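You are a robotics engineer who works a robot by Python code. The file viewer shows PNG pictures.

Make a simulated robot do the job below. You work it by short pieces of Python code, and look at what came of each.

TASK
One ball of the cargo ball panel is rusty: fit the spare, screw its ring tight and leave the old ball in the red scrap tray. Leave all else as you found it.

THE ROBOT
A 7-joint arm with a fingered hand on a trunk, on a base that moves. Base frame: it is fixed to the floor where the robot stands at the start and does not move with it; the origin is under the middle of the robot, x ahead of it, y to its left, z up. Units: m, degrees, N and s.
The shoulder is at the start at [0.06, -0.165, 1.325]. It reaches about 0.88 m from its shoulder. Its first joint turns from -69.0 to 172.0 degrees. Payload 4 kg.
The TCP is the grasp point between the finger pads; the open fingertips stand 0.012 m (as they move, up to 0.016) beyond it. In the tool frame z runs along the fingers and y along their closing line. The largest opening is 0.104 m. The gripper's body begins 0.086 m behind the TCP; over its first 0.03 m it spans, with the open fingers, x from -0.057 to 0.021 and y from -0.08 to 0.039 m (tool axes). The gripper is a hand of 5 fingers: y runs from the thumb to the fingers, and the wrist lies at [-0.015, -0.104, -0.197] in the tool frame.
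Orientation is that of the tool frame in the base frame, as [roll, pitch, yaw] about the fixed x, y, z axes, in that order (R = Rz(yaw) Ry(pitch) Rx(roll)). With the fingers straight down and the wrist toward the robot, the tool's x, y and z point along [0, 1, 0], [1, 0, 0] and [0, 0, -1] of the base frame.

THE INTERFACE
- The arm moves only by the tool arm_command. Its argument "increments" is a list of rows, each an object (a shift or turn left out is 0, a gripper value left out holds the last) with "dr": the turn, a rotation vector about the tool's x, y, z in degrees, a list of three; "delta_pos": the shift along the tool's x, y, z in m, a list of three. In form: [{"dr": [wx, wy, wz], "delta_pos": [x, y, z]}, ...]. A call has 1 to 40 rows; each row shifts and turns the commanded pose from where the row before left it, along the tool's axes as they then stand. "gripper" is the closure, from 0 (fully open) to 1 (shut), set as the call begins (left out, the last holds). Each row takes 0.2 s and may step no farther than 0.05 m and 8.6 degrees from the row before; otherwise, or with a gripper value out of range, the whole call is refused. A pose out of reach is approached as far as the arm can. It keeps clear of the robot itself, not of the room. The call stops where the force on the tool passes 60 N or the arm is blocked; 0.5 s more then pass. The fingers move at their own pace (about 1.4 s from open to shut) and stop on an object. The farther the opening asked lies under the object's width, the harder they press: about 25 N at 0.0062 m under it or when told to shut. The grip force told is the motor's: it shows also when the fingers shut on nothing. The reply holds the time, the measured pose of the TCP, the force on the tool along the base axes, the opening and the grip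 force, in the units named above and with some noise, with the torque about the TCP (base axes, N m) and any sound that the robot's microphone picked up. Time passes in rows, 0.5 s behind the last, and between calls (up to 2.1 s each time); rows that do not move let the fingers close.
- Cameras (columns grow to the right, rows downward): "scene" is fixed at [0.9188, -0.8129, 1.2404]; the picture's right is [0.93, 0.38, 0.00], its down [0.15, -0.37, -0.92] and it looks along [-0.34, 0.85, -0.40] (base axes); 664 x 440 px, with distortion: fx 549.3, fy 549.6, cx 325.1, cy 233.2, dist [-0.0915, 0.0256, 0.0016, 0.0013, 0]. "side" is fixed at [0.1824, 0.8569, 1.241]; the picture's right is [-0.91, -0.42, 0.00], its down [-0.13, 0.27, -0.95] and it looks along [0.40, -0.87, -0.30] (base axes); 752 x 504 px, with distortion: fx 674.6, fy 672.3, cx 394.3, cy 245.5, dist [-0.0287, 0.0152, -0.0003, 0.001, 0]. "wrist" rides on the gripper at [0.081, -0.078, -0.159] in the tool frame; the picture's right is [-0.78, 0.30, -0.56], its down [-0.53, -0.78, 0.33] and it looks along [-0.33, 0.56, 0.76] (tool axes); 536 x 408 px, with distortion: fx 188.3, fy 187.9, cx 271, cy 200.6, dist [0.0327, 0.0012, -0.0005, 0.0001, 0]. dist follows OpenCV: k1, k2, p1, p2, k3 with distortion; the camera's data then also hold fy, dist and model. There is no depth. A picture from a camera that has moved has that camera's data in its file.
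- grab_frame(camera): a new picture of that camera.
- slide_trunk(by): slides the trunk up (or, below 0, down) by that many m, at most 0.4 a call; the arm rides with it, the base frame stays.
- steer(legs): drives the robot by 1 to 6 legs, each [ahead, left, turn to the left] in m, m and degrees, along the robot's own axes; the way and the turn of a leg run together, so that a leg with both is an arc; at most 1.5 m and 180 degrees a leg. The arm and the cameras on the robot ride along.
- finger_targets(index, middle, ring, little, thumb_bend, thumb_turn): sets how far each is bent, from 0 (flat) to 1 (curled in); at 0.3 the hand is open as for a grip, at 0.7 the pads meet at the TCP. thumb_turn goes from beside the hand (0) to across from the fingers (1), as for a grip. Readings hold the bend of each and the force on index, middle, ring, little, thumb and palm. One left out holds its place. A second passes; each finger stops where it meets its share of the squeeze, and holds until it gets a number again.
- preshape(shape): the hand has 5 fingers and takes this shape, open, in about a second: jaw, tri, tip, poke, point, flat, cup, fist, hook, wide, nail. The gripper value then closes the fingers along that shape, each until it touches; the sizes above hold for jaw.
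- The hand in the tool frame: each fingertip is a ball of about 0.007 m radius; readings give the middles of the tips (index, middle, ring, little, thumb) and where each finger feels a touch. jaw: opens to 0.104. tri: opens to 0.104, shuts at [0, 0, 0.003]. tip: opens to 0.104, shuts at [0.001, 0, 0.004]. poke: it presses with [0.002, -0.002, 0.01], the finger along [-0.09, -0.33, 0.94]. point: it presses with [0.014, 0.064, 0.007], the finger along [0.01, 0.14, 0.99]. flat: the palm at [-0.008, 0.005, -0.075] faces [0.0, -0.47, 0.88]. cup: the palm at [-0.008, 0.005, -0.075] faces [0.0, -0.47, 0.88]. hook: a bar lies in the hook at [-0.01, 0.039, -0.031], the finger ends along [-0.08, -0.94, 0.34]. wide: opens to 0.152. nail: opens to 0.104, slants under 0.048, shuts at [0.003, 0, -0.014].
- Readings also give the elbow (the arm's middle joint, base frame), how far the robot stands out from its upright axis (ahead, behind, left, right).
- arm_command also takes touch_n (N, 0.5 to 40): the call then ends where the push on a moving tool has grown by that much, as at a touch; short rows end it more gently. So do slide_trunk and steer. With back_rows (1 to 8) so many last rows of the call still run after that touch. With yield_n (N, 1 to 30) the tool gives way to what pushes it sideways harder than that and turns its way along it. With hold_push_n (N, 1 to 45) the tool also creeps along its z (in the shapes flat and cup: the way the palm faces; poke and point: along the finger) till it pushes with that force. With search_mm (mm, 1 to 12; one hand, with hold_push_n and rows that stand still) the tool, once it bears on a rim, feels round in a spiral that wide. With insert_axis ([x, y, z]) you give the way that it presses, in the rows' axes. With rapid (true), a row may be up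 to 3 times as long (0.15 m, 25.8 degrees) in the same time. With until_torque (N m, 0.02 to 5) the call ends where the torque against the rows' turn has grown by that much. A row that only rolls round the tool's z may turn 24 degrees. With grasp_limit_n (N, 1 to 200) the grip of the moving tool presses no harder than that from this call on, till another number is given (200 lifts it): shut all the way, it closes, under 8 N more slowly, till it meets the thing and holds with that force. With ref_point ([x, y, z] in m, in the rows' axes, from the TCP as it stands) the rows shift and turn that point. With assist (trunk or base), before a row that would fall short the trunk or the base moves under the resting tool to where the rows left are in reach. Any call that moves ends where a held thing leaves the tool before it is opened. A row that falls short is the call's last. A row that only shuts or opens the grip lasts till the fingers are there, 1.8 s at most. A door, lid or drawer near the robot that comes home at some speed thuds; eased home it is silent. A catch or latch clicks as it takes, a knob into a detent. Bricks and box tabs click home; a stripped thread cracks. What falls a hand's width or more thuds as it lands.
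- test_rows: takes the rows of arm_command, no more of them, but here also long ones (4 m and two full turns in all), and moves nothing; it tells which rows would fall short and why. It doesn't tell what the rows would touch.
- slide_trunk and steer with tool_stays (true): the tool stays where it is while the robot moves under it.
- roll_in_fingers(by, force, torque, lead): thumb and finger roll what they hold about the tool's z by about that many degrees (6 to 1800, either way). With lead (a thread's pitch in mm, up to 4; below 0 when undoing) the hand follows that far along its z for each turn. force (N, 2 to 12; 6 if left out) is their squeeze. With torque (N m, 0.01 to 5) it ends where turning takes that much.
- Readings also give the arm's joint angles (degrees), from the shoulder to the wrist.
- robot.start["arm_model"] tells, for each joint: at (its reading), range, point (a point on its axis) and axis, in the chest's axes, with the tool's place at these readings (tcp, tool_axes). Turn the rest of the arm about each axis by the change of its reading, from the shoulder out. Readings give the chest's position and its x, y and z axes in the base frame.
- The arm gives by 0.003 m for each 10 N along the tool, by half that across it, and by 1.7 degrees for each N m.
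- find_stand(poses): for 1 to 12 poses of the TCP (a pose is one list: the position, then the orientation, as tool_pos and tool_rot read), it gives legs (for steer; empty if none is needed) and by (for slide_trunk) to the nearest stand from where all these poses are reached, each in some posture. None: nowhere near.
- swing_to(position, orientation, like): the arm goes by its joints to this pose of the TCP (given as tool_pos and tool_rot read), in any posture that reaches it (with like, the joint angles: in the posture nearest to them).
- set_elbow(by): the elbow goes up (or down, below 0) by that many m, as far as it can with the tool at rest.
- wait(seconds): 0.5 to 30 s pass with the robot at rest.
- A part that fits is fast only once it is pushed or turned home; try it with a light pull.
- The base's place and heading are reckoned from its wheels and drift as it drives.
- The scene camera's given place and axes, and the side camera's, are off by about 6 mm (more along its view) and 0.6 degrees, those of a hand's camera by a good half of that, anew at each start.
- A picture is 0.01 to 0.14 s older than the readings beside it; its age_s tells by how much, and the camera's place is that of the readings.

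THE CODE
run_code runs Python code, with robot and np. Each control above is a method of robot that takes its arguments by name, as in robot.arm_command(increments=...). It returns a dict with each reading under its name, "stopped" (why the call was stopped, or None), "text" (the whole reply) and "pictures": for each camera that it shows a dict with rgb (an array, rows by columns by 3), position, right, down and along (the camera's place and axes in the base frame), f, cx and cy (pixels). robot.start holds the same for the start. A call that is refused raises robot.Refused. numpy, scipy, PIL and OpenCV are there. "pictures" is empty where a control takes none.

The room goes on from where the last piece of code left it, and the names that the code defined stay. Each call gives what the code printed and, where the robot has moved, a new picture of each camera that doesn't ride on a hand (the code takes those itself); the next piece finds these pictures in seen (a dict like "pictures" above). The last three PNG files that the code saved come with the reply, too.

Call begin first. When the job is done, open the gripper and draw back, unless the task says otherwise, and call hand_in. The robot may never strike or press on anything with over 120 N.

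Request:
begin()

```text
The code runs in /workdir/runs/start0.
clock: 0.0
tool_pos: [0.238, 0.204, 0.9628]
tool_rot: [-180.0, 0.0, 90.1]
force: [-0.4, 0.4, -0.8]
ft_torque: [-0.01, -0.03, -0.01]
width: 0.1037
grip_force: 0.2
shape: jaw
bend: [0.3, 0.3, 0.3, 0.3, 0.3, 0.97]
finger forces: [0.0, 0.0, 0.1, 0.0, 0.0, 0.1]
fingertips: [[0.0066, 0.0586, 0.0031], [-0.0118, 0.0585, 0.0037], [-0.0282, 0.0584, 0.0003], [-0.0432, 0.0566, -0.0189], [0.0, -0.0586, 0.0021]]
joint angles: [7.5, -10.1, -80.9, 113.4, -33.9, -114.0, 64.3]
elbow: [0.1043, -0.0862, 0.9964]
trunk travel left (down, up): [-0.82, 0.09]
robot x, y, heading: [-0.0028, -0.0004, 0.1]
stands out: [0.314, 0.24, 0.24, 0.24]
chest position: [0.0009, -0.0006, 1.3256]
chest axes: [[1.0, 0.0, -0.0007], [0.0, 1.0, 0.0001], [0.0007, -0.0001, 1.0]]
at 0 s; pictures: scene, side
```

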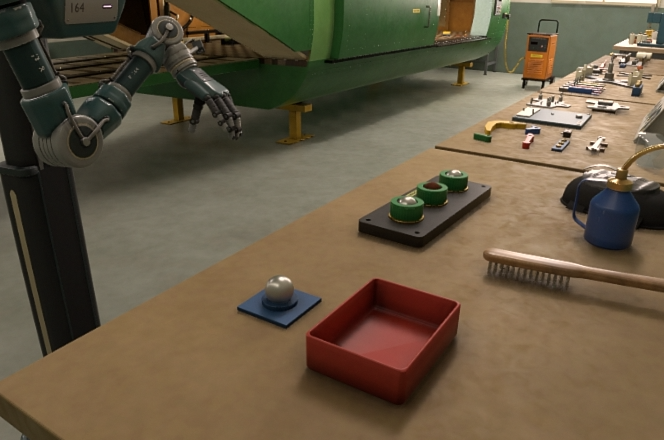

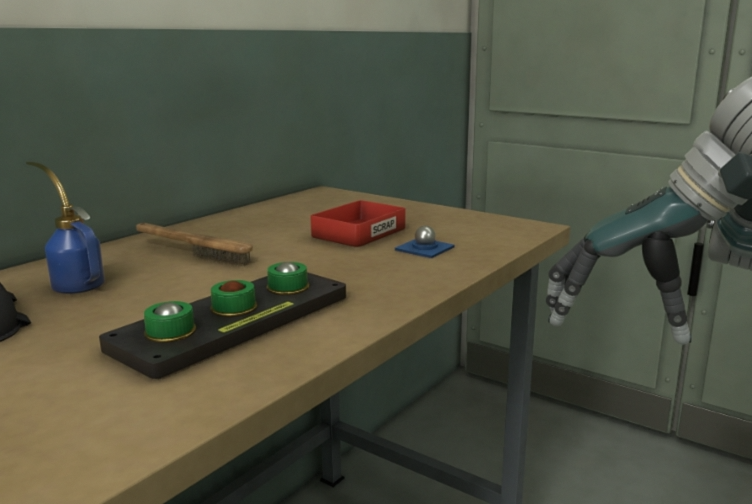

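```python
import cv2, json
from PIL import Image
s=robot.start
print(s.keys())
for k,v in s.items():
    if k not in('pictures','text'): print(k,v)
for c,p in s['pictures'].items():
    print(c,{k:v for k,v in p.items() if k!='rgb'})
def crop(p,box,sc,name):
    im=Image.fromarray(p['rgb']).crop(box)
    im=im.resize((im.width*sc,im.height*sc),Image.BICUBIC); im.save(name)
crop(s['pictures']['scene'],(340,150,510,260),6,'a.png')
crop(s['pictures']['side'],(90,240,360,390),4,'b.png')
w=robot.grab_frame(camera='wrist')
print(w.keys())
Image.fromarray(w['pictures']['wrist']['rgb']).save('w.png')
print({k:v for k,v in w['pictures']['wrist'].items() if k!='rgb'})
```

```text
dict_keys(['stopped', 'text', 'clock', 'tool_pos', 'tool_rot', 'force', 'ft_torque', 'width', 'grip_force', 'shape', 'bend', 'finger forces', 'fingertips', 'joint angles', 'elbow', 'trunk travel left (down, up)', 'robot x, y, heading', 'stands out', 'chest position', 'chest axes', 'pictures', 'arm_model'])
stopped None
clock 0.0
tool_pos [0.238, 0.204, 0.9628]
tool_rot [-180.0, 0.0, 90.1]
force [-0.4, 0.4, -0.8]
ft_torque [-0.01, -0.03, -0.01]
width 0.1037
grip_force 0.2
shape jaw
bend [0.3, 0.3, 0.3, 0.3, 0.3, 0.97]
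finger forces [0.0, 0.0, 0.1, 0.0, 0.0, 0.1]
fingertips [[0.0066, 0.0586, 0.0031], [-0.0118, 0.0585, 0.0037], [-0.0282, 0.0584, 0.0003], [-0.0432, 0.0566, -0.0189], [0.0, -0.0586, 0.0021]]
joint angles [7.5, -10.1, -80.9, 113.4, -33.9, -114.0, 64.3]
elbow [0.1043, -0.0862, 0.9964]
trunk travel left (down, up) [-0.82, 0.09]
robot x, y, heading [-0.0028, -0.0004, 0.1]
stands out [0.314, 0.24, 0.24, 0.24]
chest position [0.0009, -0.0006, 1.3256]
chest axes [[1.0, 0.0, -0.0007], [0.0, 1.0, 0.0001], [0.0007, -0.0001, 1.0]]
arm_model {'at': [7.53, -10.06, -80.92, 113.39, -33.92, -114.01, 64.28], 'range': [[-66.0, 170.0], [-23.0, 147.0], [-147.0, 147.0], [2.0, 144.0], [-164.0, 164.0], [-115.0, 115.0], [-172.0, 172.0]], 'point': [[0.0591, -0.0949, 0.0], [0.0591, -0.1649, 0.0], [0.0723, -0.1471, -0.0996], [0.1059, -0.0861, -0.3281], [0.1166, 0.0092, -0.2868], [0.1321, 0.1882, -0.1641], [0.1652, 0.1883, -0.208]], 'axis': [[0.0, -1.0, 0.0001], [-0.9913, 0.0, -0.1318], [0.1298, 0.1747, -0.976], [0.9825, -0.1554, 0.1028], [0.0712, 0.823, 0.5635], [0.7192, -0.4338, 0.5427], [0.6024, 0.0, -0.7982]], 'slides': [False, False, False, False, False, False, False], 'tcp': [0.2367, 0.2033, -0.3613], 'tool_axes': [[-0.0002, 1.0, -0.0001], [1.0, 0.0002, 0.0007], [0.0007, -0.0001, -1.0]]}
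scene {'position': array([ 0.9188, -0.8129,  1.2404]), 'right': array([0.9268, 0.3755, 0.    ]), 'down': array([ 0.1511, -0.373 , -0.9154]), 'along': array([-0.3438,  0.8485, -0.4024]), 'f': 549.3, 'cx': 325.1, 'cy': 233.2, 'fy': 549.6, 'dist': array([-0.0915,  0.0256,  0.0016,  0.0013,  0.    ]), 'model': 'radial', 'age_s': 0.031}
wrist {'position': array([0.1581, 0.2847, 1.1224]), 'right': array([ 0.2973, -0.7755,  0.557 ]), 'down': array([-0.7773, -0.5354, -0.3305]), 'along': array([ 0.5544, -0.3346, -0.7619]), 'f': 188.3, 'cx': 271.0, 'cy': 200.6, 'fy': 187.9, 'dist': array([ 0.0327,  0.0012, -0.0005,  0.0001,  0.    ]), 'model': 'radial', 'age_s': 0.055}
side {'position': array([0.1824, 0.8569, 1.241 ]), 'right': array([-0.9082, -0.4186,  0.    ]), 'down': array([-0.1251,  0.2714, -0.9543]), 'along': array([ 0.3995, -0.8667, -0.2989]), 'f': 674.6, 'cx': 394.3, 'cy': 245.5, 'fy': 672.3, 'dist': array([-0.0287,  0.0152, -0.0003,  0.001 ,  0.    ]), 'model': 'radial', 'age_s': 0.033}
dict_keys(['stopped', 'text', 'taken', 'pictures'])
{'position': array([0.1581, 0.2847, 1.1224]), 'right': array([ 0.2973, -0.7755,  0.557 ]), 'down': array([-0.7773, -0.5354, -0.3305]), 'along': array([ 0.5544, -0.3346, -0.7619]), 'f': 188.3, 'cx': 271.0, 'cy': 200.6, 'fy': 187.9, 'dist': array([ 0.0327,  0.0012, -0.0005,  0.0001,  0.    ]), 'model': 'radial', 'age_s': 0.055}
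at 0 s; pictures: a.png, b.png, w.png
```

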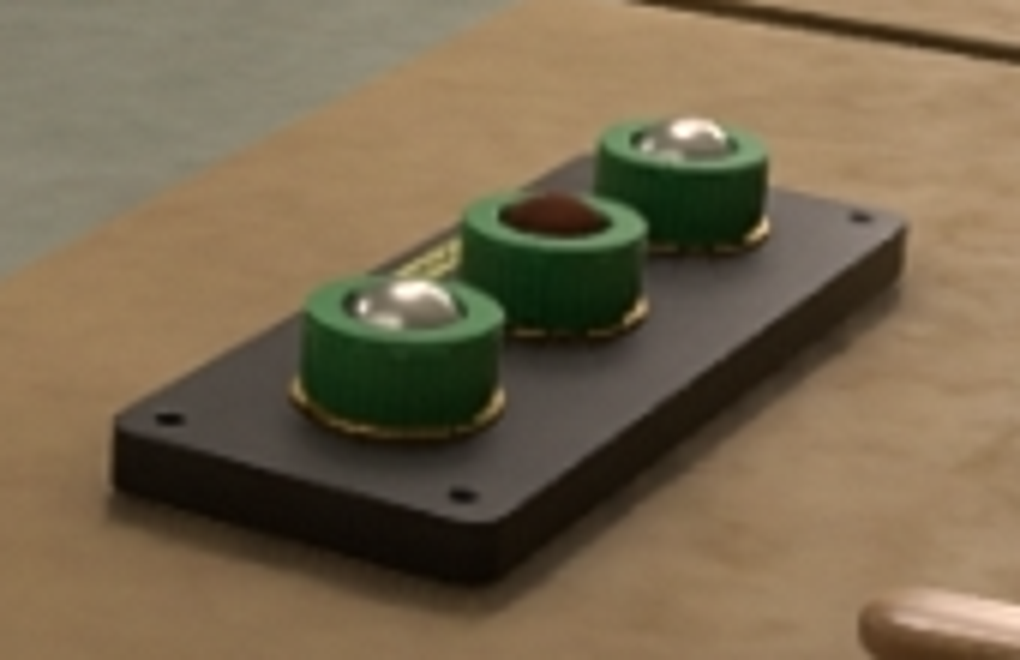

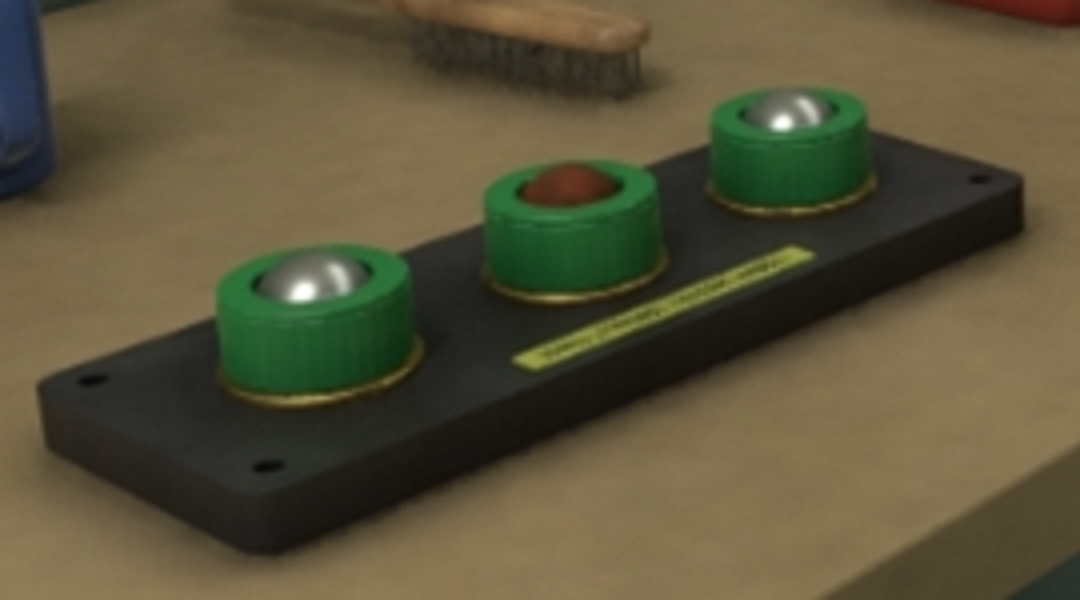

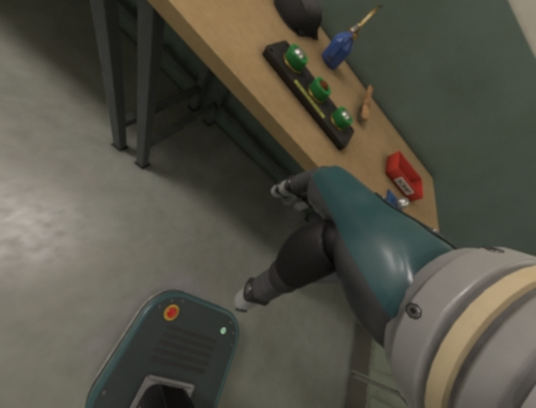

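```python
from scipy.spatial.transform import Rotation as Rot
from scipy.optimize import least_squares
np.set_printoptions(precision=4,suppress=True,linewidth=150)
def Kof(p): return np.array([[p['f'],0,p['cx']],[0,p['fy'],p['cy']],[0,0,1.]])
def Rof(p):
    R=np.array([p['right'],p['down'],p['along']]); u,_,vt=np.linalg.svd(R); return u@vt
def ray(p,uv):
    n=cv2.undistortPoints(np.array([[uv]],float),Kof(p),np.array(p['dist']))[0,0]
    d=Rof(p).T@np.array([n[0],n[1],1]); return np.array(p['position']),d/np.linalg.norm(d)
def proj(p,X):
    X=np.atleast_2d(np.array(X,float)); c=(X-p['position'])@Rof(p).T
    return cv2.projectPoints(c,np.zeros(3),np.zeros(3),Kof(p),np.array(p['dist']))[0][:,0]
def tri(*obs):
    A=np.zeros((3,3));b=np.zeros(3)
    rs=[ray(p,uv) for p,uv in obs]
    for o,d in rs:
        M=np.eye(3)-np.outer(d,d);A+=M;b+=M@o
    X=np.linalg.solve(A,b)
    return X,[round(float(np.linalg.norm(np.cross(X-o,d))),4) for o,d in rs]
def onz(p,uv,z):
    o,d=ray(p,uv); return o+d*(z-o[2])/d[2]
S0=s['pictures']['scene'];D0=s['pictures']['side'];W0=w['pictures']['wrist']
a=lambda x,y:(340+(x+.5)/6-.5,150+(y+.5)/6-.5)
b=lambda x,y:(90+(x+.5)/4-.5,240+(y+.5)/4-.5)
for n,u,v in [('ringR',a(402,308),b(790,110)),('ringM',a(554,220),b(571,188)),('ringL',a(682,143),b(314,278)),
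  ('hole nearR',a(168,418),b(980,179)),('hole farL',a(860,217),b(92,380)),('spare',(279.5,289.5),(424.5,236))]:
    print(n,tri((S0,u),(D0,v)))
crop(S0,(220,250,480,420),4,'a.png')
crop(D0,(290,180,480,280),5,'b.png')
```

```text
ringR (array([0.7175, 0.0674, 0.9112]), [0.0033, 0.0033])
ringM (array([0.7411, 0.1666, 0.9103]), [0.0036, 0.0036])
ringL (array([0.764 , 0.2658, 0.91  ]), [0.0041, 0.0041])
hole nearR (array([0.6593, 0.0304, 0.8811]), [0.0028, 0.0028])
hole farL (array([0.8217, 0.3055, 0.8795]), [0.0047, 0.0047])
spare (array([ 0.6307, -0.2544,  0.8849]), [0.0022, 0.0022])
at 0 s; pictures: a.png, b.png
```

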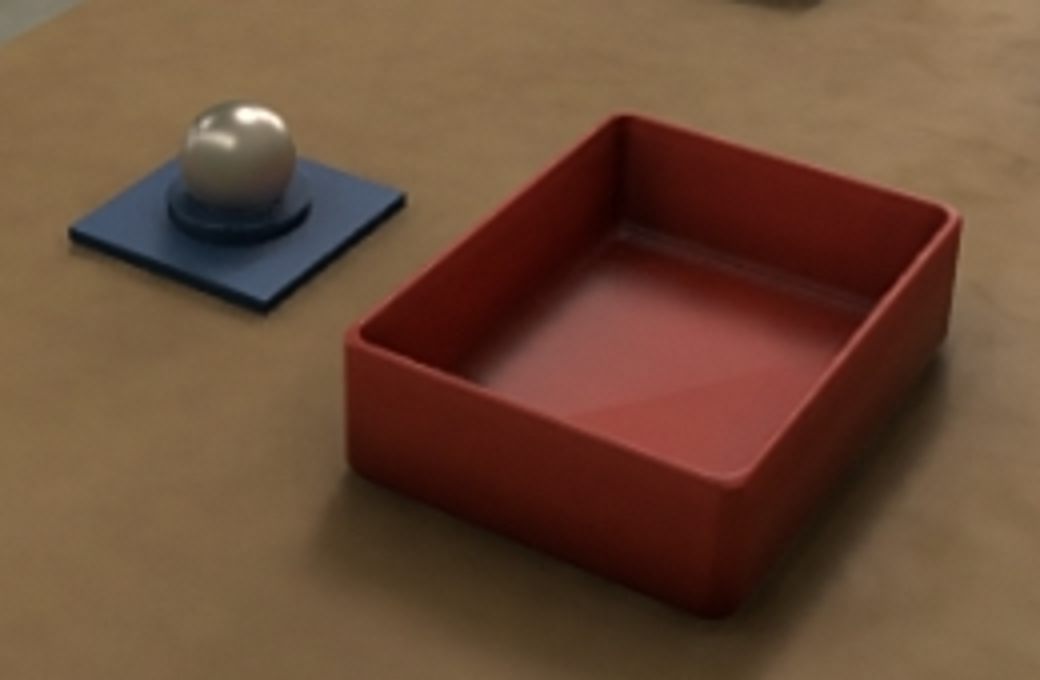

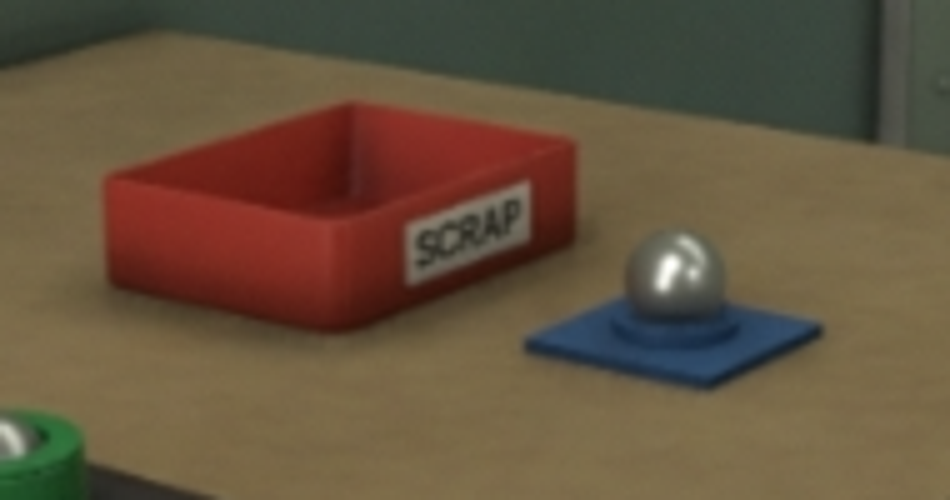

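```python
a=lambda x,y:(220+(x+.5)/4-.5,250+(y+.5)/4-.5)
b=lambda x,y:(290+(x+.5)/5-.5,180+(y+.5)/5-.5)
for n,u,v in [('tray near-left top',a(620,114),b(330,218)),('tray near-right top',a(348,332),b(577,141)),('tray far-right',a(735,486),b(353,102)),('tray far-left',a(960,212),b(106,178)),
 ('plate nr',a(70,232),b(822,326)),('plate fl',a(405,196),b(526,342)),('spare',a(239,157),b(675,278))]:
    print(n,tri((S0,u),(D0,v)))
for uv in [(0,381),(200,273),(430,149)]: print('edge S',onz(S0,uv,0.86))
for uv in [(570,227),(400,327),(108,503)]: print('edge D',onz(D0,uv,0.86))
print('oil',onz(S0,(610,240),0.86),onz(D0,(76,283),.86))
print('brush',onz(S0,(486,254),0.89),onz(D0,(252,248),.89))
for P in ([0.741,0.167,0.90],[0.63,-0.254,0.885]):
  print(robot.find_stand(poses=[P+[180,0,y] for y in (30,60,90,120,150,180)])['text'])
```

```text
tray near-left top (array([ 0.7485, -0.2109,  0.9054]), [0.0048, 0.0048])
tray near-right top (array([ 0.7163, -0.3593,  0.9055]), [0.0025, 0.0025])
tray far-right (array([ 0.8298, -0.3821,  0.9045]), [0.0032, 0.0032])
tray far-left (array([ 0.8587, -0.2291,  0.9039]), [0.0033, 0.0033])
plate nr (array([ 0.5843, -0.2871,  0.8648]), [0.002, 0.002])
plate fl (array([ 0.6762, -0.2226,  0.8643]), [0.0025, 0.0025])
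spare (array([ 0.6308, -0.2551,  0.8862]), [0.0022, 0.0022])
edge S [ 0.4143 -0.5157  0.86  ]
edge S [ 0.4767 -0.2165  0.86  ]
edge S [0.6434 0.6108 0.86  ]
edge D [ 0.4146 -0.5174  0.86  ]
edge D [0.5285 0.0875 0.86  ]
edge D [0.6048 0.5246 0.86  ]
oil [1.0562 0.1464 0.86  ] [1.073  0.1517 0.86  ]
brush [ 0.8669 -0.0555  0.89  ] [ 0.8682 -0.0451  0.89  ]
legs: [[0.225, 0.15, 0.0]]
by: 0.0
legs: [[0.15, -0.075, 0.0]]
by: 0.0
at 0 s; pictures: scene, side
```

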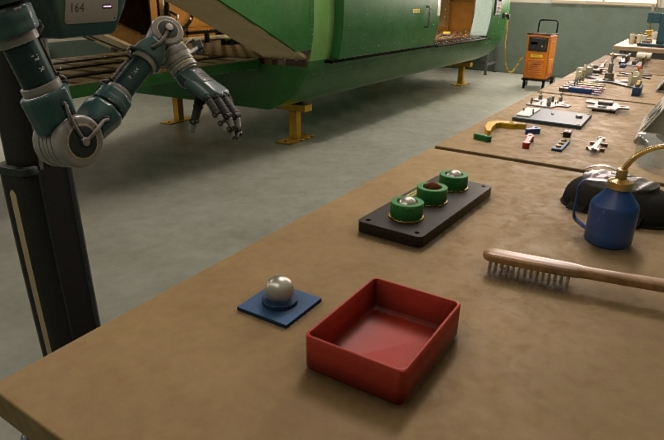

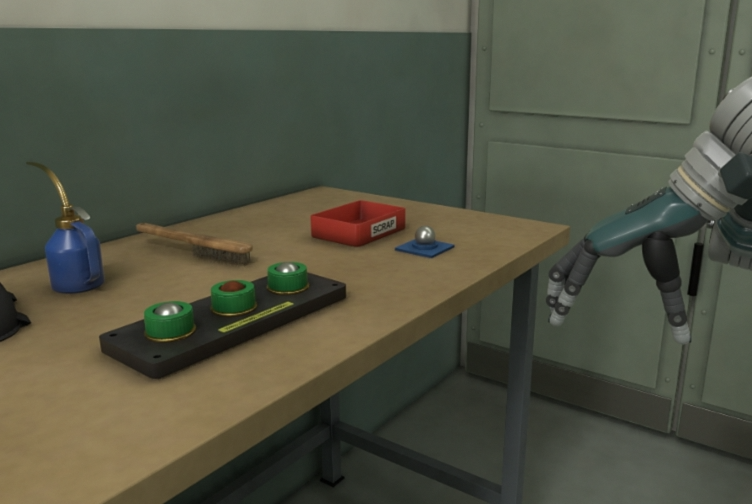

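```python
AM=s['arm_model']
q0=np.array(AM['at']);PT=np.array(AM['point']);AX=np.array(AM['axis']);AX/=np.linalg.norm(AX,axis=1)[:,None]
RG=np.array(AM['range']);T0=np.array(AM['tcp']);R0=np.array(AM['tool_axes']).T
def fk(q):
    R=np.eye(3);t=np.zeros(3);pts=[]
    for i in range(7):
        pts.append(R@PT[i]+t)
        Ri=Rot.from_rotvec(AX[i]*np.radians(q[i]-q0[i])).as_matrix()
        t=R@(PT[i]-Ri@PT[i])+t;R=R@Ri
    return R@T0+t,R@R0,np.array(pts)
def Rd(yaw): return Rot.from_euler('xyz',[180,0,yaw],degrees=True).as_matrix()
def ik(P,R,qs,wm=0.002):
    mid=RG.mean(1);half=(RG[:,1]-RG[:,0])/2
    def f(q):
        p,r,_=fk(q)
        return np.r_[(p-P)*10,Rot.from_matrix(r@R.T).as_rotvec()*2,wm*((q-mid)/half)**3*5]
    r=least_squares(f,np.clip(qs,RG[:,0]+1,RG[:,1]-1),bounds=(RG[:,0],RG[:,1]),max_nfev=60)
    return r.x,np.linalg.norm(r.fun[:6])
for base in [(0.2,0.15),(0.2,0.25),(0.15,0.2)]:
  for cz in (1.325,1.40):
    ch=np.array([base[0],base[1],cz]);print(base,cz)
    q=np.array([40,10,-30,80,0,-40,0.])
    out=[]
    for y in range(30,241,30):
        q,e=ik(np.array([0.741,0.167,0.90])-ch,Rd(y),q)
        print('  ',y,q.round(0),round(e,3),(fk(q)[2][3]+ch).round(2))
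```

```text
(0.2, 0.15) 1.325
   30 [  29.   -9.  -38.   76.  -27. -107.   90.] 0.0 [0.43 0.05 1.04]
   60 [ 28.   4. -47.  89. -13. -96.  72.] 0.0 [ 0.43 -0.02  1.03]
   90 [ 33.  18. -56.  96.   7. -79.  57.] 0.0 [ 0.45 -0.11  1.06]
   120 [ 43.  28. -66.  95.  31. -59.  33.] 0.0 [ 0.47 -0.16  1.1 ]
   150 [ 45.  29. -64.  87.  60. -52. -13.] 0.0 [ 0.48 -0.17  1.12]
   180 [ 51.  25. -65.  74.  85. -62. -56.] 0.0 [ 0.51 -0.14  1.13]
   210 [ 59.  17. -72.  56.  99. -78. -90.] 0.0 [ 0.55 -0.09  1.16]
   240 [  66.    5.  -82.   37.  103.  -93. -121.] 0.0 [ 0.57 -0.02  1.19]
(0.2, 0.15) 1.4
   30 [ 30.  -6. -46.  65. -18. -98. 101.] 0.0 [0.44 0.03 1.12]
   60 [ 28.   6. -54.  79. -11. -85.  81.] 0.0 [ 0.43 -0.03  1.11]
   90 [ 33.  18. -63.  86.   5. -68.  63.] 0.0 [ 0.45 -0.1   1.13]
   120 [ 35.  24. -63.  85.  25. -50.  28.] 0.0 [ 0.45 -0.14  1.15]
   150 [ 39.  24. -62.  77.  59. -46. -22.] 0.0 [ 0.47 -0.14  1.16]
   180 [ 45.  19. -62.  62.  83. -59. -67.] 0.0 [ 0.5  -0.11  1.18]
   210 [  54.    9.  -69.   41.   94.  -76. -101.] 0.0 [ 0.54 -0.05  1.21]
   240 [  61.   -9.  -75.    7.   93.  -90. -138.] 0.054 [0.55 0.06 1.25]
(0.2, 0.25) 1.325
   30 [  21.   -3.  -25.   88.  -32. -103.   76.] 0.0 [0.4  0.11 1.02]
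   60 [ 19.  11. -32.  98. -13. -91.  59.] 0.0 [0.39 0.03 1.01]
   90 [ 24.  27. -42. 102.  11. -74.  45.] 0.0 [ 0.4  -0.06  1.05]
   120 [ 34.  39. -53.  99.  38. -56.  19.] 0.0 [ 0.42 -0.12  1.1 ]
   150 [ 41.  40. -57.  89.  70. -52. -26.] 0.0 [ 0.45 -0.12  1.13]
   180 [ 48.  35. -61.  75.  91. -66. -66.] 0.0 [ 0.48 -0.1   1.14]
   210 [ 59.  28. -72.  60. 103. -81. -97.] 0.0 [ 0.53 -0.06  1.17]
   240 [  67.   18.  -85.   45.  106.  -94. -125.] 0.0 [ 0.56 -0.    1.2 ]
(0.2, 0.25) 1.4
   30 [ 22.   3. -34.  77. -23. -95.  89.] 0.0 [0.4  0.08 1.09]
   60 [ 20.  14. -40.  88. -11. -81.  70.] 0.0 [0.39 0.01 1.09]
   90 [ 24.  28. -50.  92.   8. -62.  51.] 0.0 [ 0.4  -0.06  1.13]
   120 [ 30.  35. -55.  88.  35. -46.  16.] 0.0 [ 0.41 -0.1   1.15]
   150 [ 35.  34. -55.  79.  69. -47. -36.] 0.0 [ 0.43 -0.09  1.17]
   180 [ 42.  29. -56.  64.  88. -64. -76.] 0.0 [ 0.47 -0.06  1.18]
   210 [  53.   20.  -67.   45.   97.  -79. -107.] 0.0 [ 0.52 -0.02  1.21]
   240 [  60.    7.  -76.   22.   95.  -93. -139.] 0.0 [0.56 0.06 1.23]
(0.15, 0.2) 1.325
   30 [  35.   -3.  -38.   71.  -18. -103.   89.] 0.0 [0.42 0.06 1.06]
   60 [ 38.  13. -53.  84.   1. -90.  77.] 0.0 [ 0.43 -0.03  1.07]
   90 [ 42.  25. -61.  89.  17. -71.  56.] 0.0 [ 0.43 -0.09  1.1 ]
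   120 [ 45.  31. -63.  87.  40. -53.  22.] 0.0 [ 0.43 -0.12  1.12]
   150 [ 49.  30. -62.  76.  71. -52. -27.] 0.0 [ 0.44 -0.12  1.13]
   180 [ 54.  23. -61.  60.  90. -67. -69.] 0.0 [ 0.47 -0.08  1.14]
   210 [  63.   12.  -69.   36.   99.  -84. -104.] 0.0 [ 0.51 -0.02  1.18]
   240 [  69.   -5.  -77.    7.   97.  -98. -140.] 0.099 [0.53 0.08 1.21]
(0.15, 0.2) 1.4
   30 [ 35.  -3. -43.  58. -15. -92.  97.] 0.0 [0.42 0.06 1.13]
   60 [ 33.   9. -51.  73.  -6. -79.  77.] 0.0 [ 0.4  -0.    1.12]
   90 [ 36.  21. -60.  78.  11. -60.  56.] 0.0 [ 0.41 -0.07  1.14]
   120 [ 38.  25. -60.  76.  36. -45.  16.] 0.0 [ 0.41 -0.1   1.16]
   150 [ 43.  24. -59.  65.  71. -47. -38.] 0.0 [ 0.43 -0.09  1.18]
   180 [ 49.  16. -57.  45.  87. -64. -81.] 0.0 [ 0.47 -0.04  1.19]
   210 [  61.   -1.  -64.    7.   94.  -81. -122.] 0.066 [0.51 0.06 1.25]
   240 [  63.   -4.  -70.    7.   88.  -89. -143.] 0.291 [0.51 0.08 1.25]
at 0 s; pictures: none, as the robot has not moved
```

```python
last=dict(s)
LOG=[]
def upd(r,show=True):
    global last
    last=r; LOG.append({k:v for k,v in r.items() if k!='pictures'})
    if show: st(r)
    return r
def st(r=None):
    r=r or last
    print('t',r['clock'],'pos',r['tool_pos'],'rot',r['tool_rot'],'F',r['force'],'T',r['ft_torque'],'w',r['width'],'g',r['grip_force'],'ff',r['finger forces'],'STOP' if r['stopped'] else '',r['stopped'] or '', {k:r[k] for k in r if 'sound' in k or 'heard' in k} or '')
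def pose(r=None):
    r=r or last
    return np.array(r['tool_pos']),Rot.from_euler('xyz',r['tool_rot'],degrees=True).as_matrix()
def rows_to(P,R,step=0.03,ang=6.0,frm=None):
    p0,r0=frm or pose()
    P=np.array(P,float)
    rv=Rot.from_matrix(r0.T@R).as_rotvec()
    n=max(1,int(np.ceil(np.linalg.norm(P-p0)/step)),int(np.ceil(np.degrees(np.linalg.norm(rv))/ang)))
    rows=[];r=r0.copy()
    for i in range(n):
        rows.append({'delta_pos':(r.T@(P-p0)/n).tolist(),'dr':np.degrees(rv/n).tolist()})
        r=r@Rot.from_rotvec(rv/n).as_matrix()
    return rows
def go(P,R=None,step=0.03,ang=6.0,show=True,**kw):
    if R is None: R=pose()[1]
    if np.isscalar(R): R=Rd(R)
    rows=rows_to(P,R,step,ang)
    for i in range(0,len(rows),40):
        r=upd(robot.arm_command(increments=rows[i:i+40],**kw),show)
        if r['stopped']: break
    return r
r=go([0.238,0.204,1.07],90)
print(r['text'])
r=upd(robot.steer(legs=[[0.2,0.17,0]]))
print(r['text'])
```

```text
t 0.5 pos [0.2382, 0.2015, 0.9719] rot [-179.9, 0.0, 90.1] F [0.1, -0.9, -0.3] T [0.01, -0.05, -0.03] w 0.1037 g 0.0 ff [0.0, 0.1, 0.1, 0.0, 0.0, 0.0]   
clock: 0.5
tool_pos: [0.2382, 0.2015, 0.9719]
tool_rot: [-179.9, 0.0, 90.1]
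force: [0.1, -0.9, -0.3]
ft_torque: [0.01, -0.05, -0.03]
width: 0.1037
grip_force: 0.0
shape: jaw
bend: [0.3, 0.3, 0.3, 0.3, 0.3, 0.97]
finger forces: [0.0, 0.1, 0.1, 0.0, 0.0, 0.0]
fingertips: [[0.0066, 0.0586, 0.0031], [-0.0118, 0.0585, 0.0037], [-0.0282, 0.0584, 0.0003], [-0.0432, 0.0566, -0.0189], [0.0, -0.0586, 0.0021]]
joint angles: [7.8, -10.8, -80.8, 114.3, -34.2, -115.4, 63.3]
elbow: [0.1083, -0.0805, 0.9961]
out of reach, approached as far as the arm can: row 1 (row 1: the arm would meet the robot's body; short by 0.018 m and 0.0 degrees)
joints allow a turn about the tool's z of: [0.0, -240.0]
trunk travel left (down, up): [-0.82, 0.09]
robot x, y, heading: [-0.0028, -0.0004, 0.1]
stands out: [0.314, 0.24, 0.24, 0.24]
chest position: [0.0009, -0.0005, 1.3256]
chest axes: [[1.0, 0.0, -0.0007], [0.0, 1.0, 0.0], [0.0007, 0.0, 1.0]]
t 2.8 pos [0.4377, 0.373, 0.973] rot [-179.9, 0.0, 90.2] F [0.1, -0.5, 0.8] T [-0.03, 0.02, 0.01] w 0.1037 g 0.0 ff [0.0, 0.0, 0.1, 0.0, 0.0, 0.0]   
clock: 2.8
tool_pos: [0.4377, 0.373, 0.973]
tool_rot: [-179.9, 0.0, 90.2]
force: [0.1, -0.5, 0.8]
ft_torque: [-0.03, 0.02, 0.01]
width: 0.1037
grip_force: 0.0
shape: jaw
bend: [0.3, 0.3, 0.3, 0.3, 0.3, 0.97]
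finger forces: [0.0, 0.0, 0.1, 0.0, 0.0, 0.0]
fingertips: [[0.0066, 0.0586, 0.0031], [-0.0118, 0.0585, 0.0037], [-0.0282, 0.0584, 0.0003], [-0.0432, 0.0566, -0.0189], [0.0, -0.0586, 0.0021]]
joint angles: [7.8, -10.9, -80.8, 114.1, -34.1, -115.3, 63.3]
elbow: [0.3072, 0.0891, 0.9992]
trunk travel left (down, up): [-0.82, 0.09]
robot x, y, heading: [0.1931, 0.1684, 0.0]
stands out: [0.314, 0.24, 0.24, 0.24]
chest position: [0.1995, 0.17, 1.325]
chest axes: [[1.0, 0.0007, -0.001], [-0.0007, 1.0, -0.0001], [0.001, 0.0001, 1.0]]
at 3 s; pictures: scene, side
```

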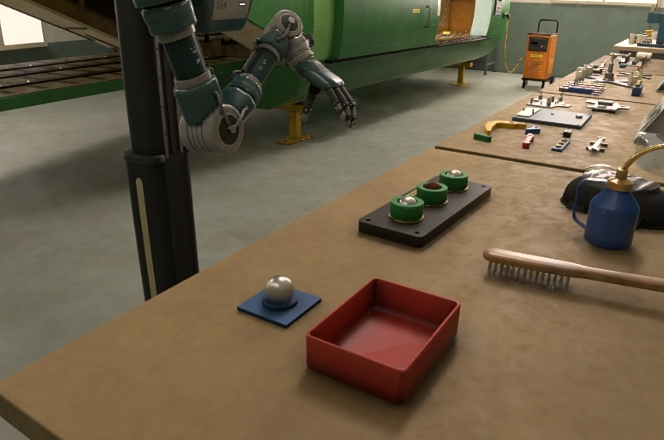

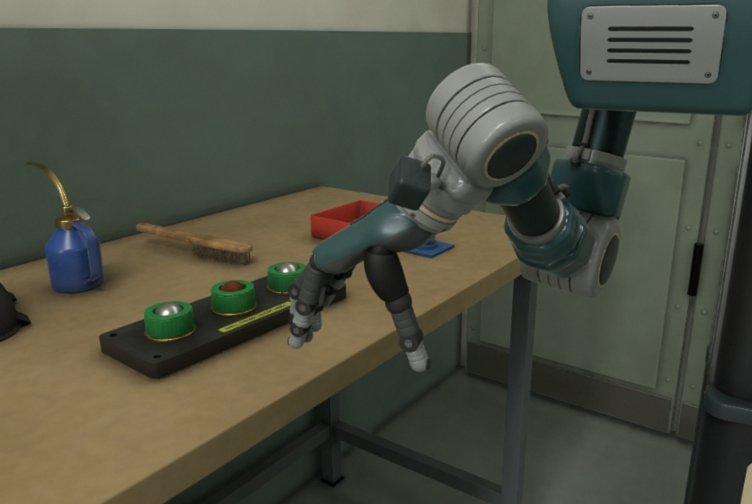

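```python
_known={'stopped','text','clock','tool_pos','tool_rot','force','ft_torque','width','grip_force','shape','bend','finger forces','fingertips','joint angles','elbow','trunk travel left (down, up)','robot x, y, heading','stands out','chest position','chest axes','pictures'}
def st(r=None):
    r=r or last
    print('t',r['clock'],'pos',r['tool_pos'],'rot',r['tool_rot'],'F',r['force'],'T',r['ft_torque'],'w',r['width'],'g',r['grip_force'],'ff',r['finger forces'],('STOP '+str(r['stopped'])) if r['stopped'] else '')
    for l in r['text'].split('\n'):
        if l.split(':')[0] not in _known and l.strip(): print('    >>',l)
def wp(name=None,sc=2):
    p=robot.grab_frame(camera='wrist')['pictures']['wrist']
    if name:
        im=Image.fromarray(p['rgb']);im.resize((im.width*sc,im.height*sc),Image.BICUBIC).save(name)
    return p
upd(robot.slide_trunk(by=0.05))
go([0.60,0.25,1.03],90)
go([0.70,0.167,1.02],90)
print(last['joint angles'])
upd(robot.wait(seconds=0.5))
W1=wp('w.png')
```

```text
t 4.0 pos [0.4366, 0.3724, 1.0214] rot [-179.9, 0.0, 90.1] F [-0.8, 0.4, -0.3] T [0.02, 0.01, 0.03] w 0.1037 g 0.1 ff [0.0, 0.0, 0.0, 0.0, 0.1, 0.1] 
t 6.5 pos [0.5995, 0.2497, 1.0305] rot [-179.9, -0.1, 90.1] F [-0.1, 0.6, -0.7] T [0.01, 0.02, -0.02] w 0.1038 g 0.0 ff [0.1, 0.0, 0.0, 0.1, 0.1, 0.1] 
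    >> joints allow a turn about the tool's z of: [30.0, -260.0]
t 8.1 pos [0.698, 0.166, 1.0208] rot [-179.9, -0.1, 90.2] F [0.8, -0.2, -0.3] T [-0.03, 0.02, -0.03] w 0.1038 g 0.0 ff [0.0, 0.1, 0.1, 0.0, 0.0, 0.1] 
    >> joints allow a turn about the tool's z of: [50.0, -230.0]
[28.3, 18.7, -47.0, 113.2, 6.1, -93.5, 49.8]
t 8.6 pos [0.7001, 0.1674, 1.0199] rot [-179.9, -0.1, 90.2] F [0.0, -0.5, 0.2] T [0.03, -0.03, 0.02] w 0.1038 g 0.0 ff [0.0, 0.0, 0.0, 0.1, 0.0, 0.0] 
    >> mean force: [0.12, -0.29, -0.2]
at 9 s; pictures: scene, side, w.png
```

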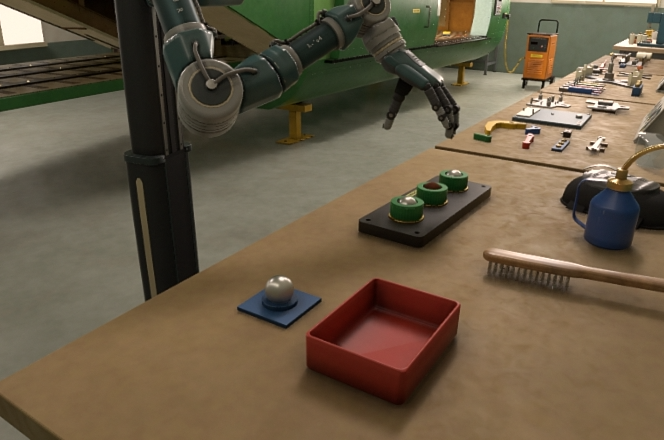

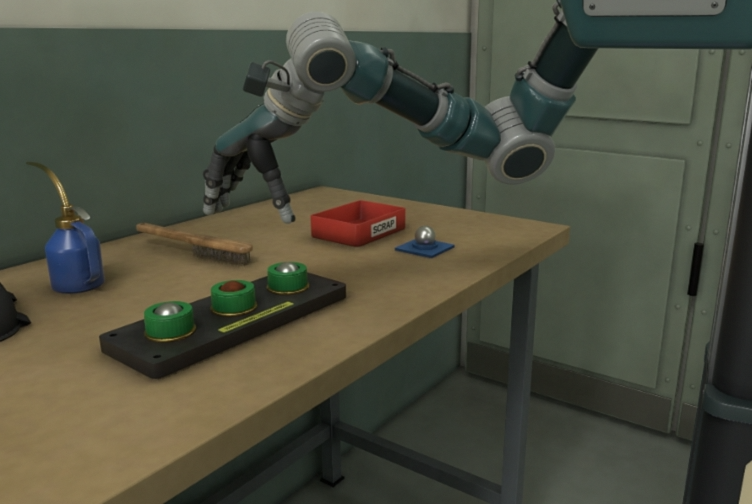

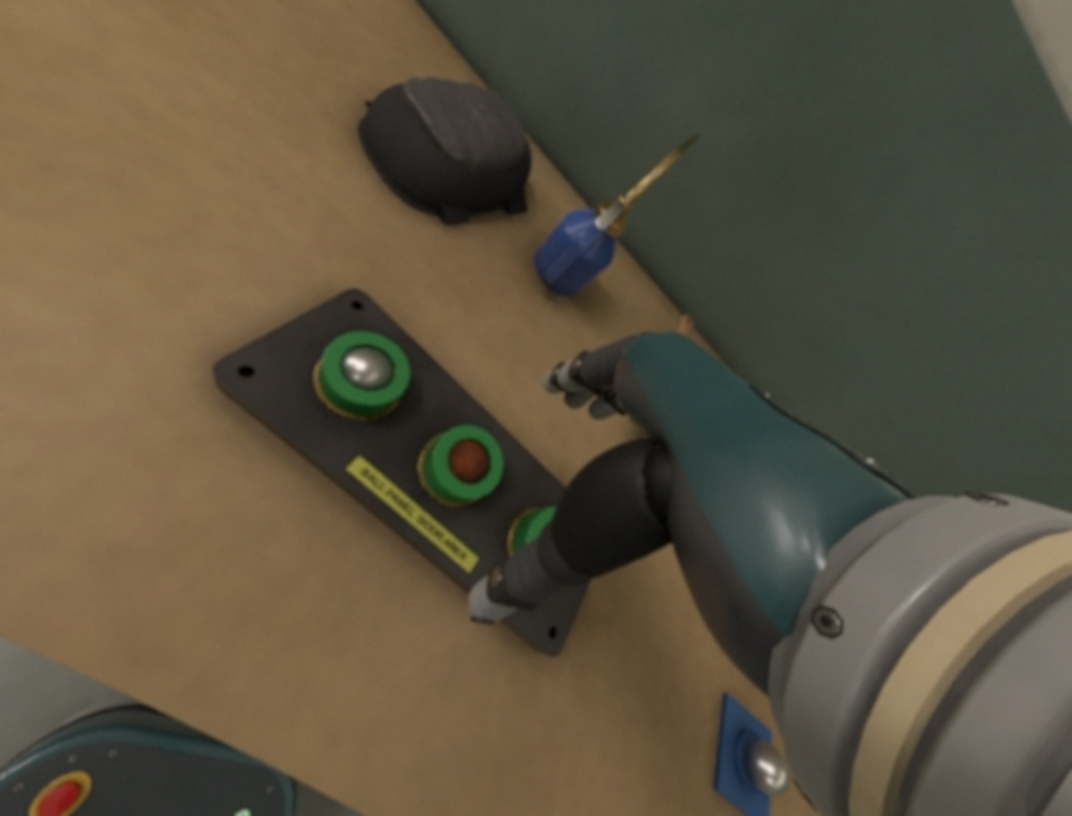

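```python
V=[(W1,last)]
FIX=[]
for P,y in [([0.741,0.167,0.97],70),([0.741,0.167,0.96],110),([0.741,0.167,0.97],150),([0.741,0.167,0.96],190),([0.741,0.167,0.98],220),([0.76,0.13,0.98],130)]:
    go(P,y,show=False); r=upd(robot.wait(seconds=0.6)); print(r['joint angles'])
    V.append((wp(),r))
    FIX.append((robot.grab_frame(camera='scene')['pictures']['scene'],robot.grab_frame(camera='side')['pictures']['side'],r))
def sheet(ims,cols,name):
    h,w_=ims[0].shape[:2];rows=(len(ims)+cols-1)//cols
    S=np.zeros((rows*h,cols*w_,3),np.uint8)
    for i,m in enumerate(ims): S[i//cols*h:(i//cols+1)*h,i%cols*w_:(i%cols+1)*w_]=m
    Image.fromarray(S).save(name)
sheet([v[0]['rgb'] for v in V[1:]],3,'w.png')
```

```text
t 10.6 pos [0.7402, 0.1647, 0.9714] rot [179.7, 0.0, 69.7] F [0.7, -0.4, 0.9] T [0.0, 0.03, 0.0] w 0.1038 g 0.1 ff [0.0, 0.0, 0.0, 0.0, 0.0, 0.0] 
    >> mean force: [0.15, -0.05, 0.3]
[28.0, 10.5, -46.6, 97.3, -6.6, -93.4, 63.8]
t 13.1 pos [0.7413, 0.168, 0.9594] rot [-179.9, -0.2, 110.0] F [0.7, 0.0, 0.6] T [-0.01, 0.0, 0.04] w 0.1038 g 0.0 ff [0.0, 0.0, 0.1, 0.1, 0.1, 0.1] 
    >> mean force: [-0.22, 0.03, 0.05]
[31.0, 23.2, -49.5, 99.1, 19.7, -69.6, 31.8]
t 15.4 pos [0.7413, 0.167, 0.9705] rot [-179.9, 0.2, 149.8] F [-0.7, 0.1, 0.2] T [0.01, -0.01, 0.02] w 0.1038 g 0.0 ff [0.0, 0.1, 0.0, 0.1, 0.1, 0.0] 
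    >> mean force: [0.12, -0.09, -0.02]
[40.7, 29.3, -54.3, 91.3, 57.6, -59.6, -15.8]
t 17.9 pos [0.7421, 0.1679, 0.96] rot [-179.9, 0.1, -169.7] F [-0.9, -0.2, 0.3] T [-0.03, 0.0, -0.01] w 0.1038 g 0.0 ff [0.0, 0.0, 0.0, 0.1, 0.1, 0.0] 
    >> mean force: [-0.2, 0.24, 0.13]
[48.9, 22.8, -56.7, 71.2, 83.9, -73.8, -68.1]
t 20.0 pos [0.7407, 0.1667, 0.9794] rot [180.0, -0.1, -140.2] F [0.3, -0.6, -1.0] T [0.02, -0.02, -0.01] w 0.1038 g 0.1 ff [0.0, 0.0, 0.0, 0.0, 0.0, 0.1] 
    >> mean force: [0.26, -0.25, 0.04]
[57.2, 15.5, -60.8, 57.4, 90.3, -91.3, -95.8]
t 24.8 pos [0.7577, 0.1292, 0.9803] rot [179.9, -0.1, 130.0] F [-0.6, 0.0, -0.4] T [0.02, -0.01, -0.01] w 0.1038 g 0.0 ff [0.1, 0.0, 0.0, 0.0, 0.1, 0.0] 
    >> mean force: [0.12, 0.17, 0.21]
[39.3, 33.2, -52.7, 96.0, 45.3, -59.6, 7.3]
at 25 s; pictures: scene, side, w.png
```

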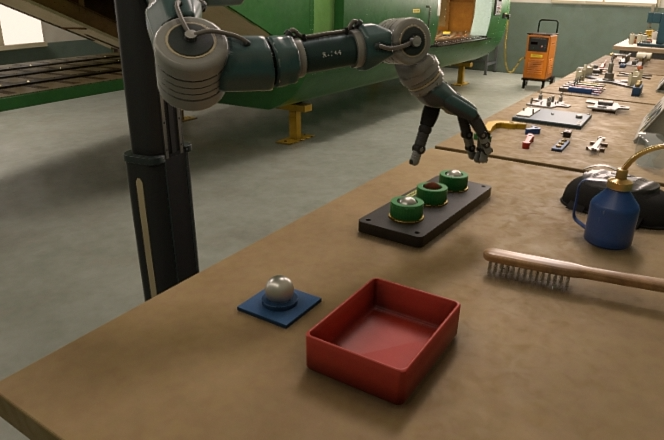

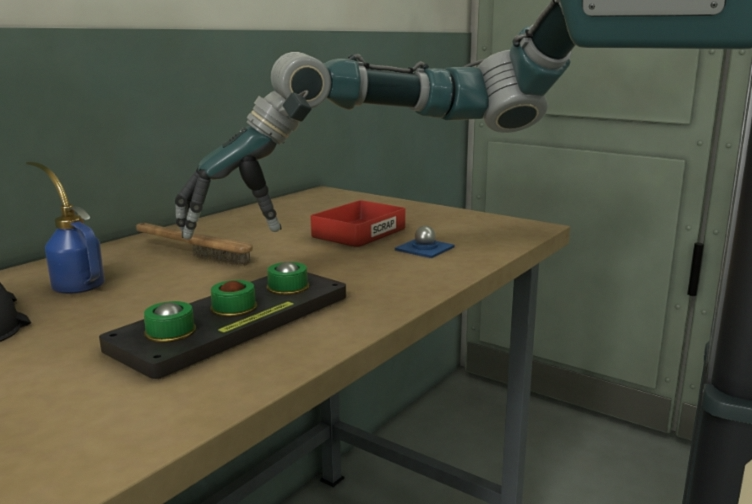

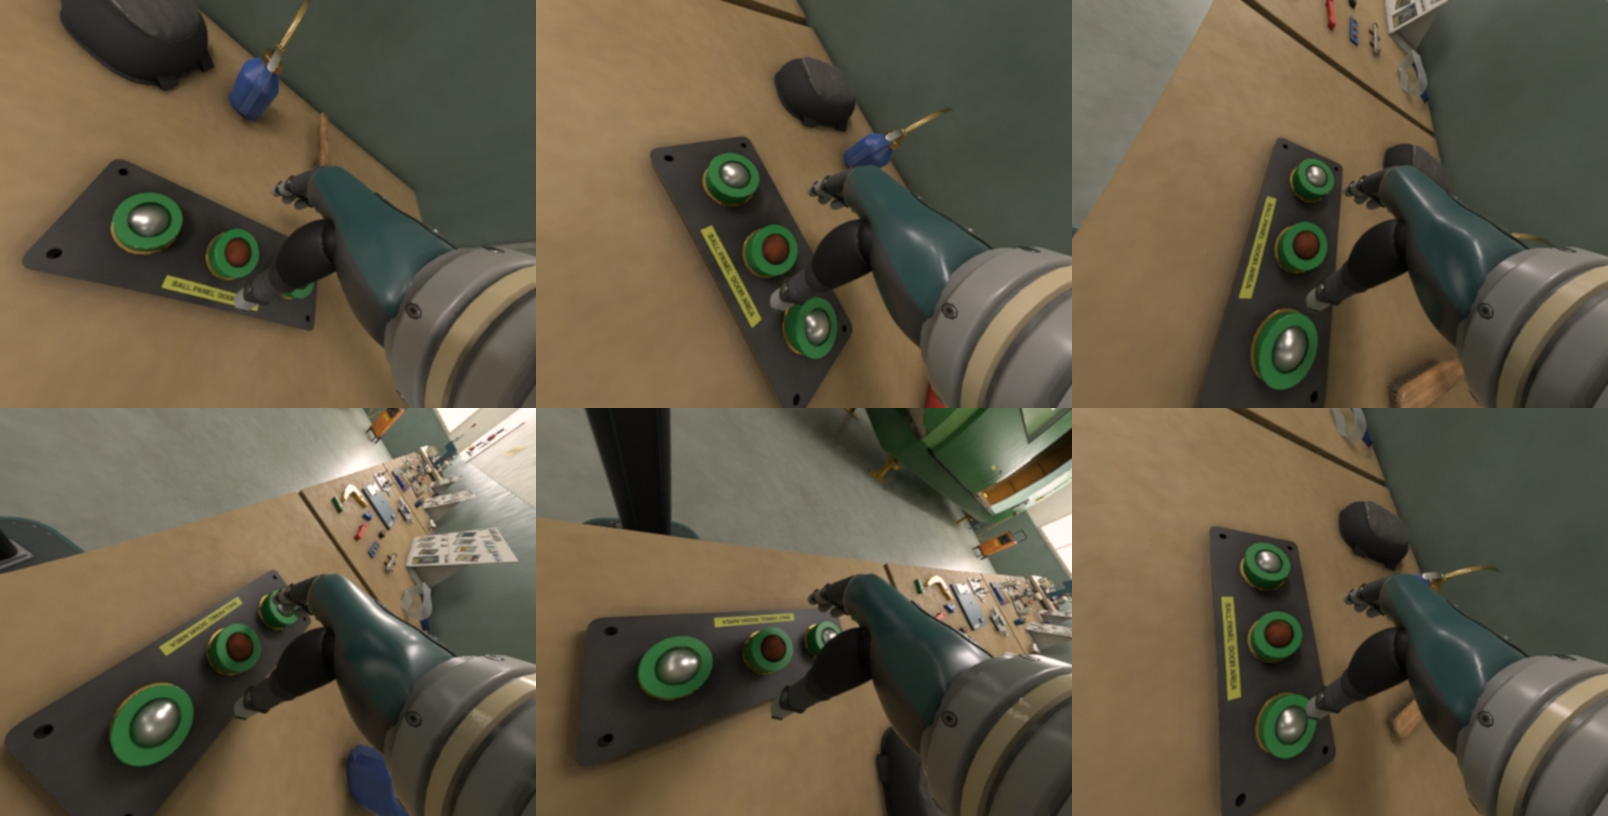

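```python
from scipy import ndimage as ndi
def greenblobs(p,U=4):
    im=cv2.resize(p['rgb'].astype(np.float32),None,fx=U,fy=U,interpolation=cv2.INTER_CUBIC)
    g=(im[...,1]-np.maximum(im[...,0],im[...,2]))/(im[...,1]+12)
    m=ndi.binary_fill_holes(g>0.2)
    lab,n=ndi.label(m);out=[]
    for i,sl in enumerate(ndi.find_objects(lab)):
        ys,xs=np.nonzero(lab[sl]==i+1)
        if len(ys)<150*U*U: continue
        pts=(np.c_[xs+sl[1].start,ys+sl[0].start]+.5)/U-.5
        out.append(cv2.convexHull(pts.astype(np.float32))[:,0])
    return out
RINGS=np.array([[0.7175,0.0674],[0.7411,0.1666],[0.764,0.2658]])
use={0:[1,2],1:[1,2],2:[1,2],3:[0,1,2],4:[0,1],5:[0,1],6:[1,2]}
DIRS=np.array([[np.cos(t),np.sin(t)] for t in np.linspace(0,2*np.pi,24,endpoint=False)])
obsR=[]
for i,(p,r) in enumerate(V):
    bl=greenblobs(p)
    for k in use[i]:
        c=proj(p,[*RINGS[k],0.9])[0]
        h=min(bl,key=lambda h:np.linalg.norm(h.mean(0)-c))
        obsR.append((i,k,(h@DIRS.T).max(0)))
holes={0:{'nl':(122.5,185.3),'fl':(178,152),'nr':(276,316)},1:{'nl':(54,253),'fl':(123,172),'nr':(307,318)},2:{'nl':(132,158),'fl':(208,145),'nr':(260,399),'fr':(309,328)},3:{'nl':(213,146),'fl':(265,168),'fr':(242,397)},4:{'nr':(43,323),'nl':(275,169)},5:{'nr':(75,223),'fr':(69,332)},6:{'nl':(150,128),'fl':(219,140),'nr':(168,391),'fr':(255,342)}}
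def dark(p,uv,R=7):
    g=p['rgb'].astype(float).mean(2);u,v=int(round(uv[0])),int(round(uv[1]))
    y,x=np.mgrid[max(v-R,0):min(v+R+1,g.shape[0]),u-R:u+R+1];G=g[y,x];th=(np.median(G)+G.min())/2
    wv=np.clip(th-G,0,None)**0.5
    return np.array([(wv*x).sum(),(wv*y).sum()])/wv.sum()
HN=['nl','fl','nr','fr']
obsH=[(i,HN.index(k),dark(V[i][0],uv,10 if (i,k) in((4,'nr'),(1,'nl'),(5,'fr')) else 6)) for i in holes for k,uv in holes[i].items()]
def corr(p,c):
    q=dict(p);R=Rof(p)
    q['position']=p['position']+R.T@c[:3]
    R2=Rot.from_rotvec(c[3:6]).as_matrix()@R
    q['right'],q['down'],q['along']=R2
    return q
TH=np.linspace(0,2*np.pi,72,endpoint=False)
def cyl(cx,cy,r,z0,z1): return np.r_[np.c_[cx+r*np.cos(TH),cy+r*np.sin(TH),np.full(72,z0)],np.c_[cx+r*np.cos(TH),cy+r*np.sin(TH),np.full(72,z1)]]
def res(x):
    c=x[:6];rg=x[6:12].reshape(3,2);r,z0,z1=x[12:15];H=x[15:23].reshape(4,2);zh=x[23]
    pv=x[24:].reshape(-1,6)
    cams=[corr(v[0],c+pv[i]) for i,v in enumerate(V)]
    o=[c[:3]/0.003*.4,c[3:]/0.006*.4,(pv[:,:3]/0.0003*.4).ravel(),(pv[:,3:]/0.001*.4).ravel()]
    for i,k,sp in obsR: o.append(((proj(cams[i],cyl(*rg[k],r,z0,z1))@DIRS.T).max(0)-sp)*0.4)
    for i,k,uv in obsH: o.append(proj(cams[i],[*H[k],zh])[0]-uv)
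    return np.concatenate(o)
x0=np.r_[np.zeros(6),RINGS.ravel(),0.029,0.884,0.91,0.73,0.33,0.82,0.305,0.66,0.03,0.75,0.01,0.88,np.zeros(6*len(V))]
sol=least_squares(res,x0,loss='soft_l1',x_scale=0.001)
x=sol.x;print('cam',x[:3],np.degrees(x[3:6]));print(x[6:12].reshape(3,2),x[12:15],x[15:23].reshape(4,2),x[23]);print(np.sqrt(np.mean(sol.fun**2)),sol.fun[-2*len(obsH):].round(1))
CW=x[:6].copy();RINGS=x[6:12].reshape(3,2).copy();HOLES=x[15:23].reshape(4,2).copy();ZH=x[23];RP=x[12:15].copy()
```

```text
cam [ 0.0035 -0.0004  0.0021] [-0.1381  0.0596  0.1136]
[[0.7097 0.0716]
 [0.7326 0.1681]
 [0.7557 0.2647]] [0.0288 0.8932 0.9137] [[0.721  0.3239]
 [0.8117 0.3025]
 [0.6525 0.0349]
 [0.7429 0.0133]] 0.8842012373108636
0.23225526278215944 [-0.2 -0.1 -0.1 -0.1  0.3  0.2  0.1  0.2  0.1  0.   0.2  0.2  0.  -0.2  0.1  0.  -0.  -0.3 -0.3 -0.1  0.1  0.  -0.  -0.   0.1 -0.1 -0.5  0.1  0.1
  0.2  0.5 -0.2 -0.3 -0.1 -0.1  0.2 -0.1  0.   0.2 -0.2  0.  -0.2]
at 25 s; pictures: none, as the robot has not moved
```

```python
C=RINGS[1].copy()
go([C[0],C[1],0.98],100,show=False)
r=upd(robot.preshape(shape='tri'));print(r['fingertips'],r['bend'])
Z=[{'delta_pos':[0,0,0]}]
for g in (0.2,0.3,0.45,0.65,0.8,0.25):
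    r=upd(robot.arm_command(increments=Z*2,gripper=g),False);print(g,r['width'],r['fingertips'],r['bend'])
p=wp('w.png')
```

```text
t 28.0 pos [0.7354, 0.1673, 0.9796] rot [179.9, -0.1, 100.0] F [0.4, -0.4, -0.3] T [0.03, 0.0, 0.01] w 0.1018 g 0.0 ff [0.0, 0.0, 0.1, 0.0, 0.0, 0.1] 
[[0.0092, 0.0578, 0.0034], [-0.0098, 0.0582, 0.004], [-0.0248, -0.0057, -0.0521], [-0.0369, -0.0085, -0.0562], [0.0, -0.0586, 0.0021]] [0.31, 0.3, 0.93, 0.93, 0.3, 0.97]
0.2 0.0826 [[0.0091, 0.0481, 0.0038], [-0.0086, 0.049, 0.0041], [-0.0248, -0.0071, -0.0551], [-0.0369, -0.0079, -0.0619], [0.0002, -0.0495, 0.0024]] [0.38, 0.38, 0.95, 0.96, 0.39, 0.98]
0.3 0.0726 [[0.0089, 0.0432, 0.0037], [-0.0076, 0.0429, 0.0046], [-0.0248, -0.0071, -0.0551], [-0.0361, -0.0078, -0.0621], [-0.0014, -0.0443, 0.0035]] [0.42, 0.42, 0.95, 0.96, 0.42, 0.99]
0.45 0.0562 [[0.0092, 0.036, 0.0043], [-0.0092, 0.0367, 0.0042], [-0.0248, -0.0071, -0.0551], [-0.037, -0.008, -0.0624], [0.0, -0.0358, 0.0036]] [0.48, 0.48, 0.95, 0.96, 0.49, 1.0]
0.65 0.0356 [[0.0096, 0.0248, 0.0042], [-0.0092, 0.025, 0.0041], [-0.0248, -0.0071, -0.0551], [-0.0356, -0.0083, -0.0618], [-0.0003, -0.0264, 0.0026]] [0.56, 0.56, 0.95, 0.96, 0.57, 1.0]
0.8 0.0193 [[0.0077, 0.0124, 0.0027], [-0.0087, 0.0138, 0.0022], [-0.0247, -0.0071, -0.056], [-0.037, -0.0078, -0.0637], [0.0011, -0.0106, 0.0005]] [0.67, 0.66, 0.96, 0.97, 0.64, 1.0]
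0.25 0.0777 [[0.0092, 0.0455, 0.0049], [-0.0091, 0.0459, 0.0034], [-0.0247, -0.0076, -0.0549], [-0.0366, -0.0077, -0.0613], [0.0001, -0.0466, 0.0032]] [0.4, 0.4, 0.95, 0.96, 0.4, 0.99]
at 36 s; pictures: scene, side, w.png
```

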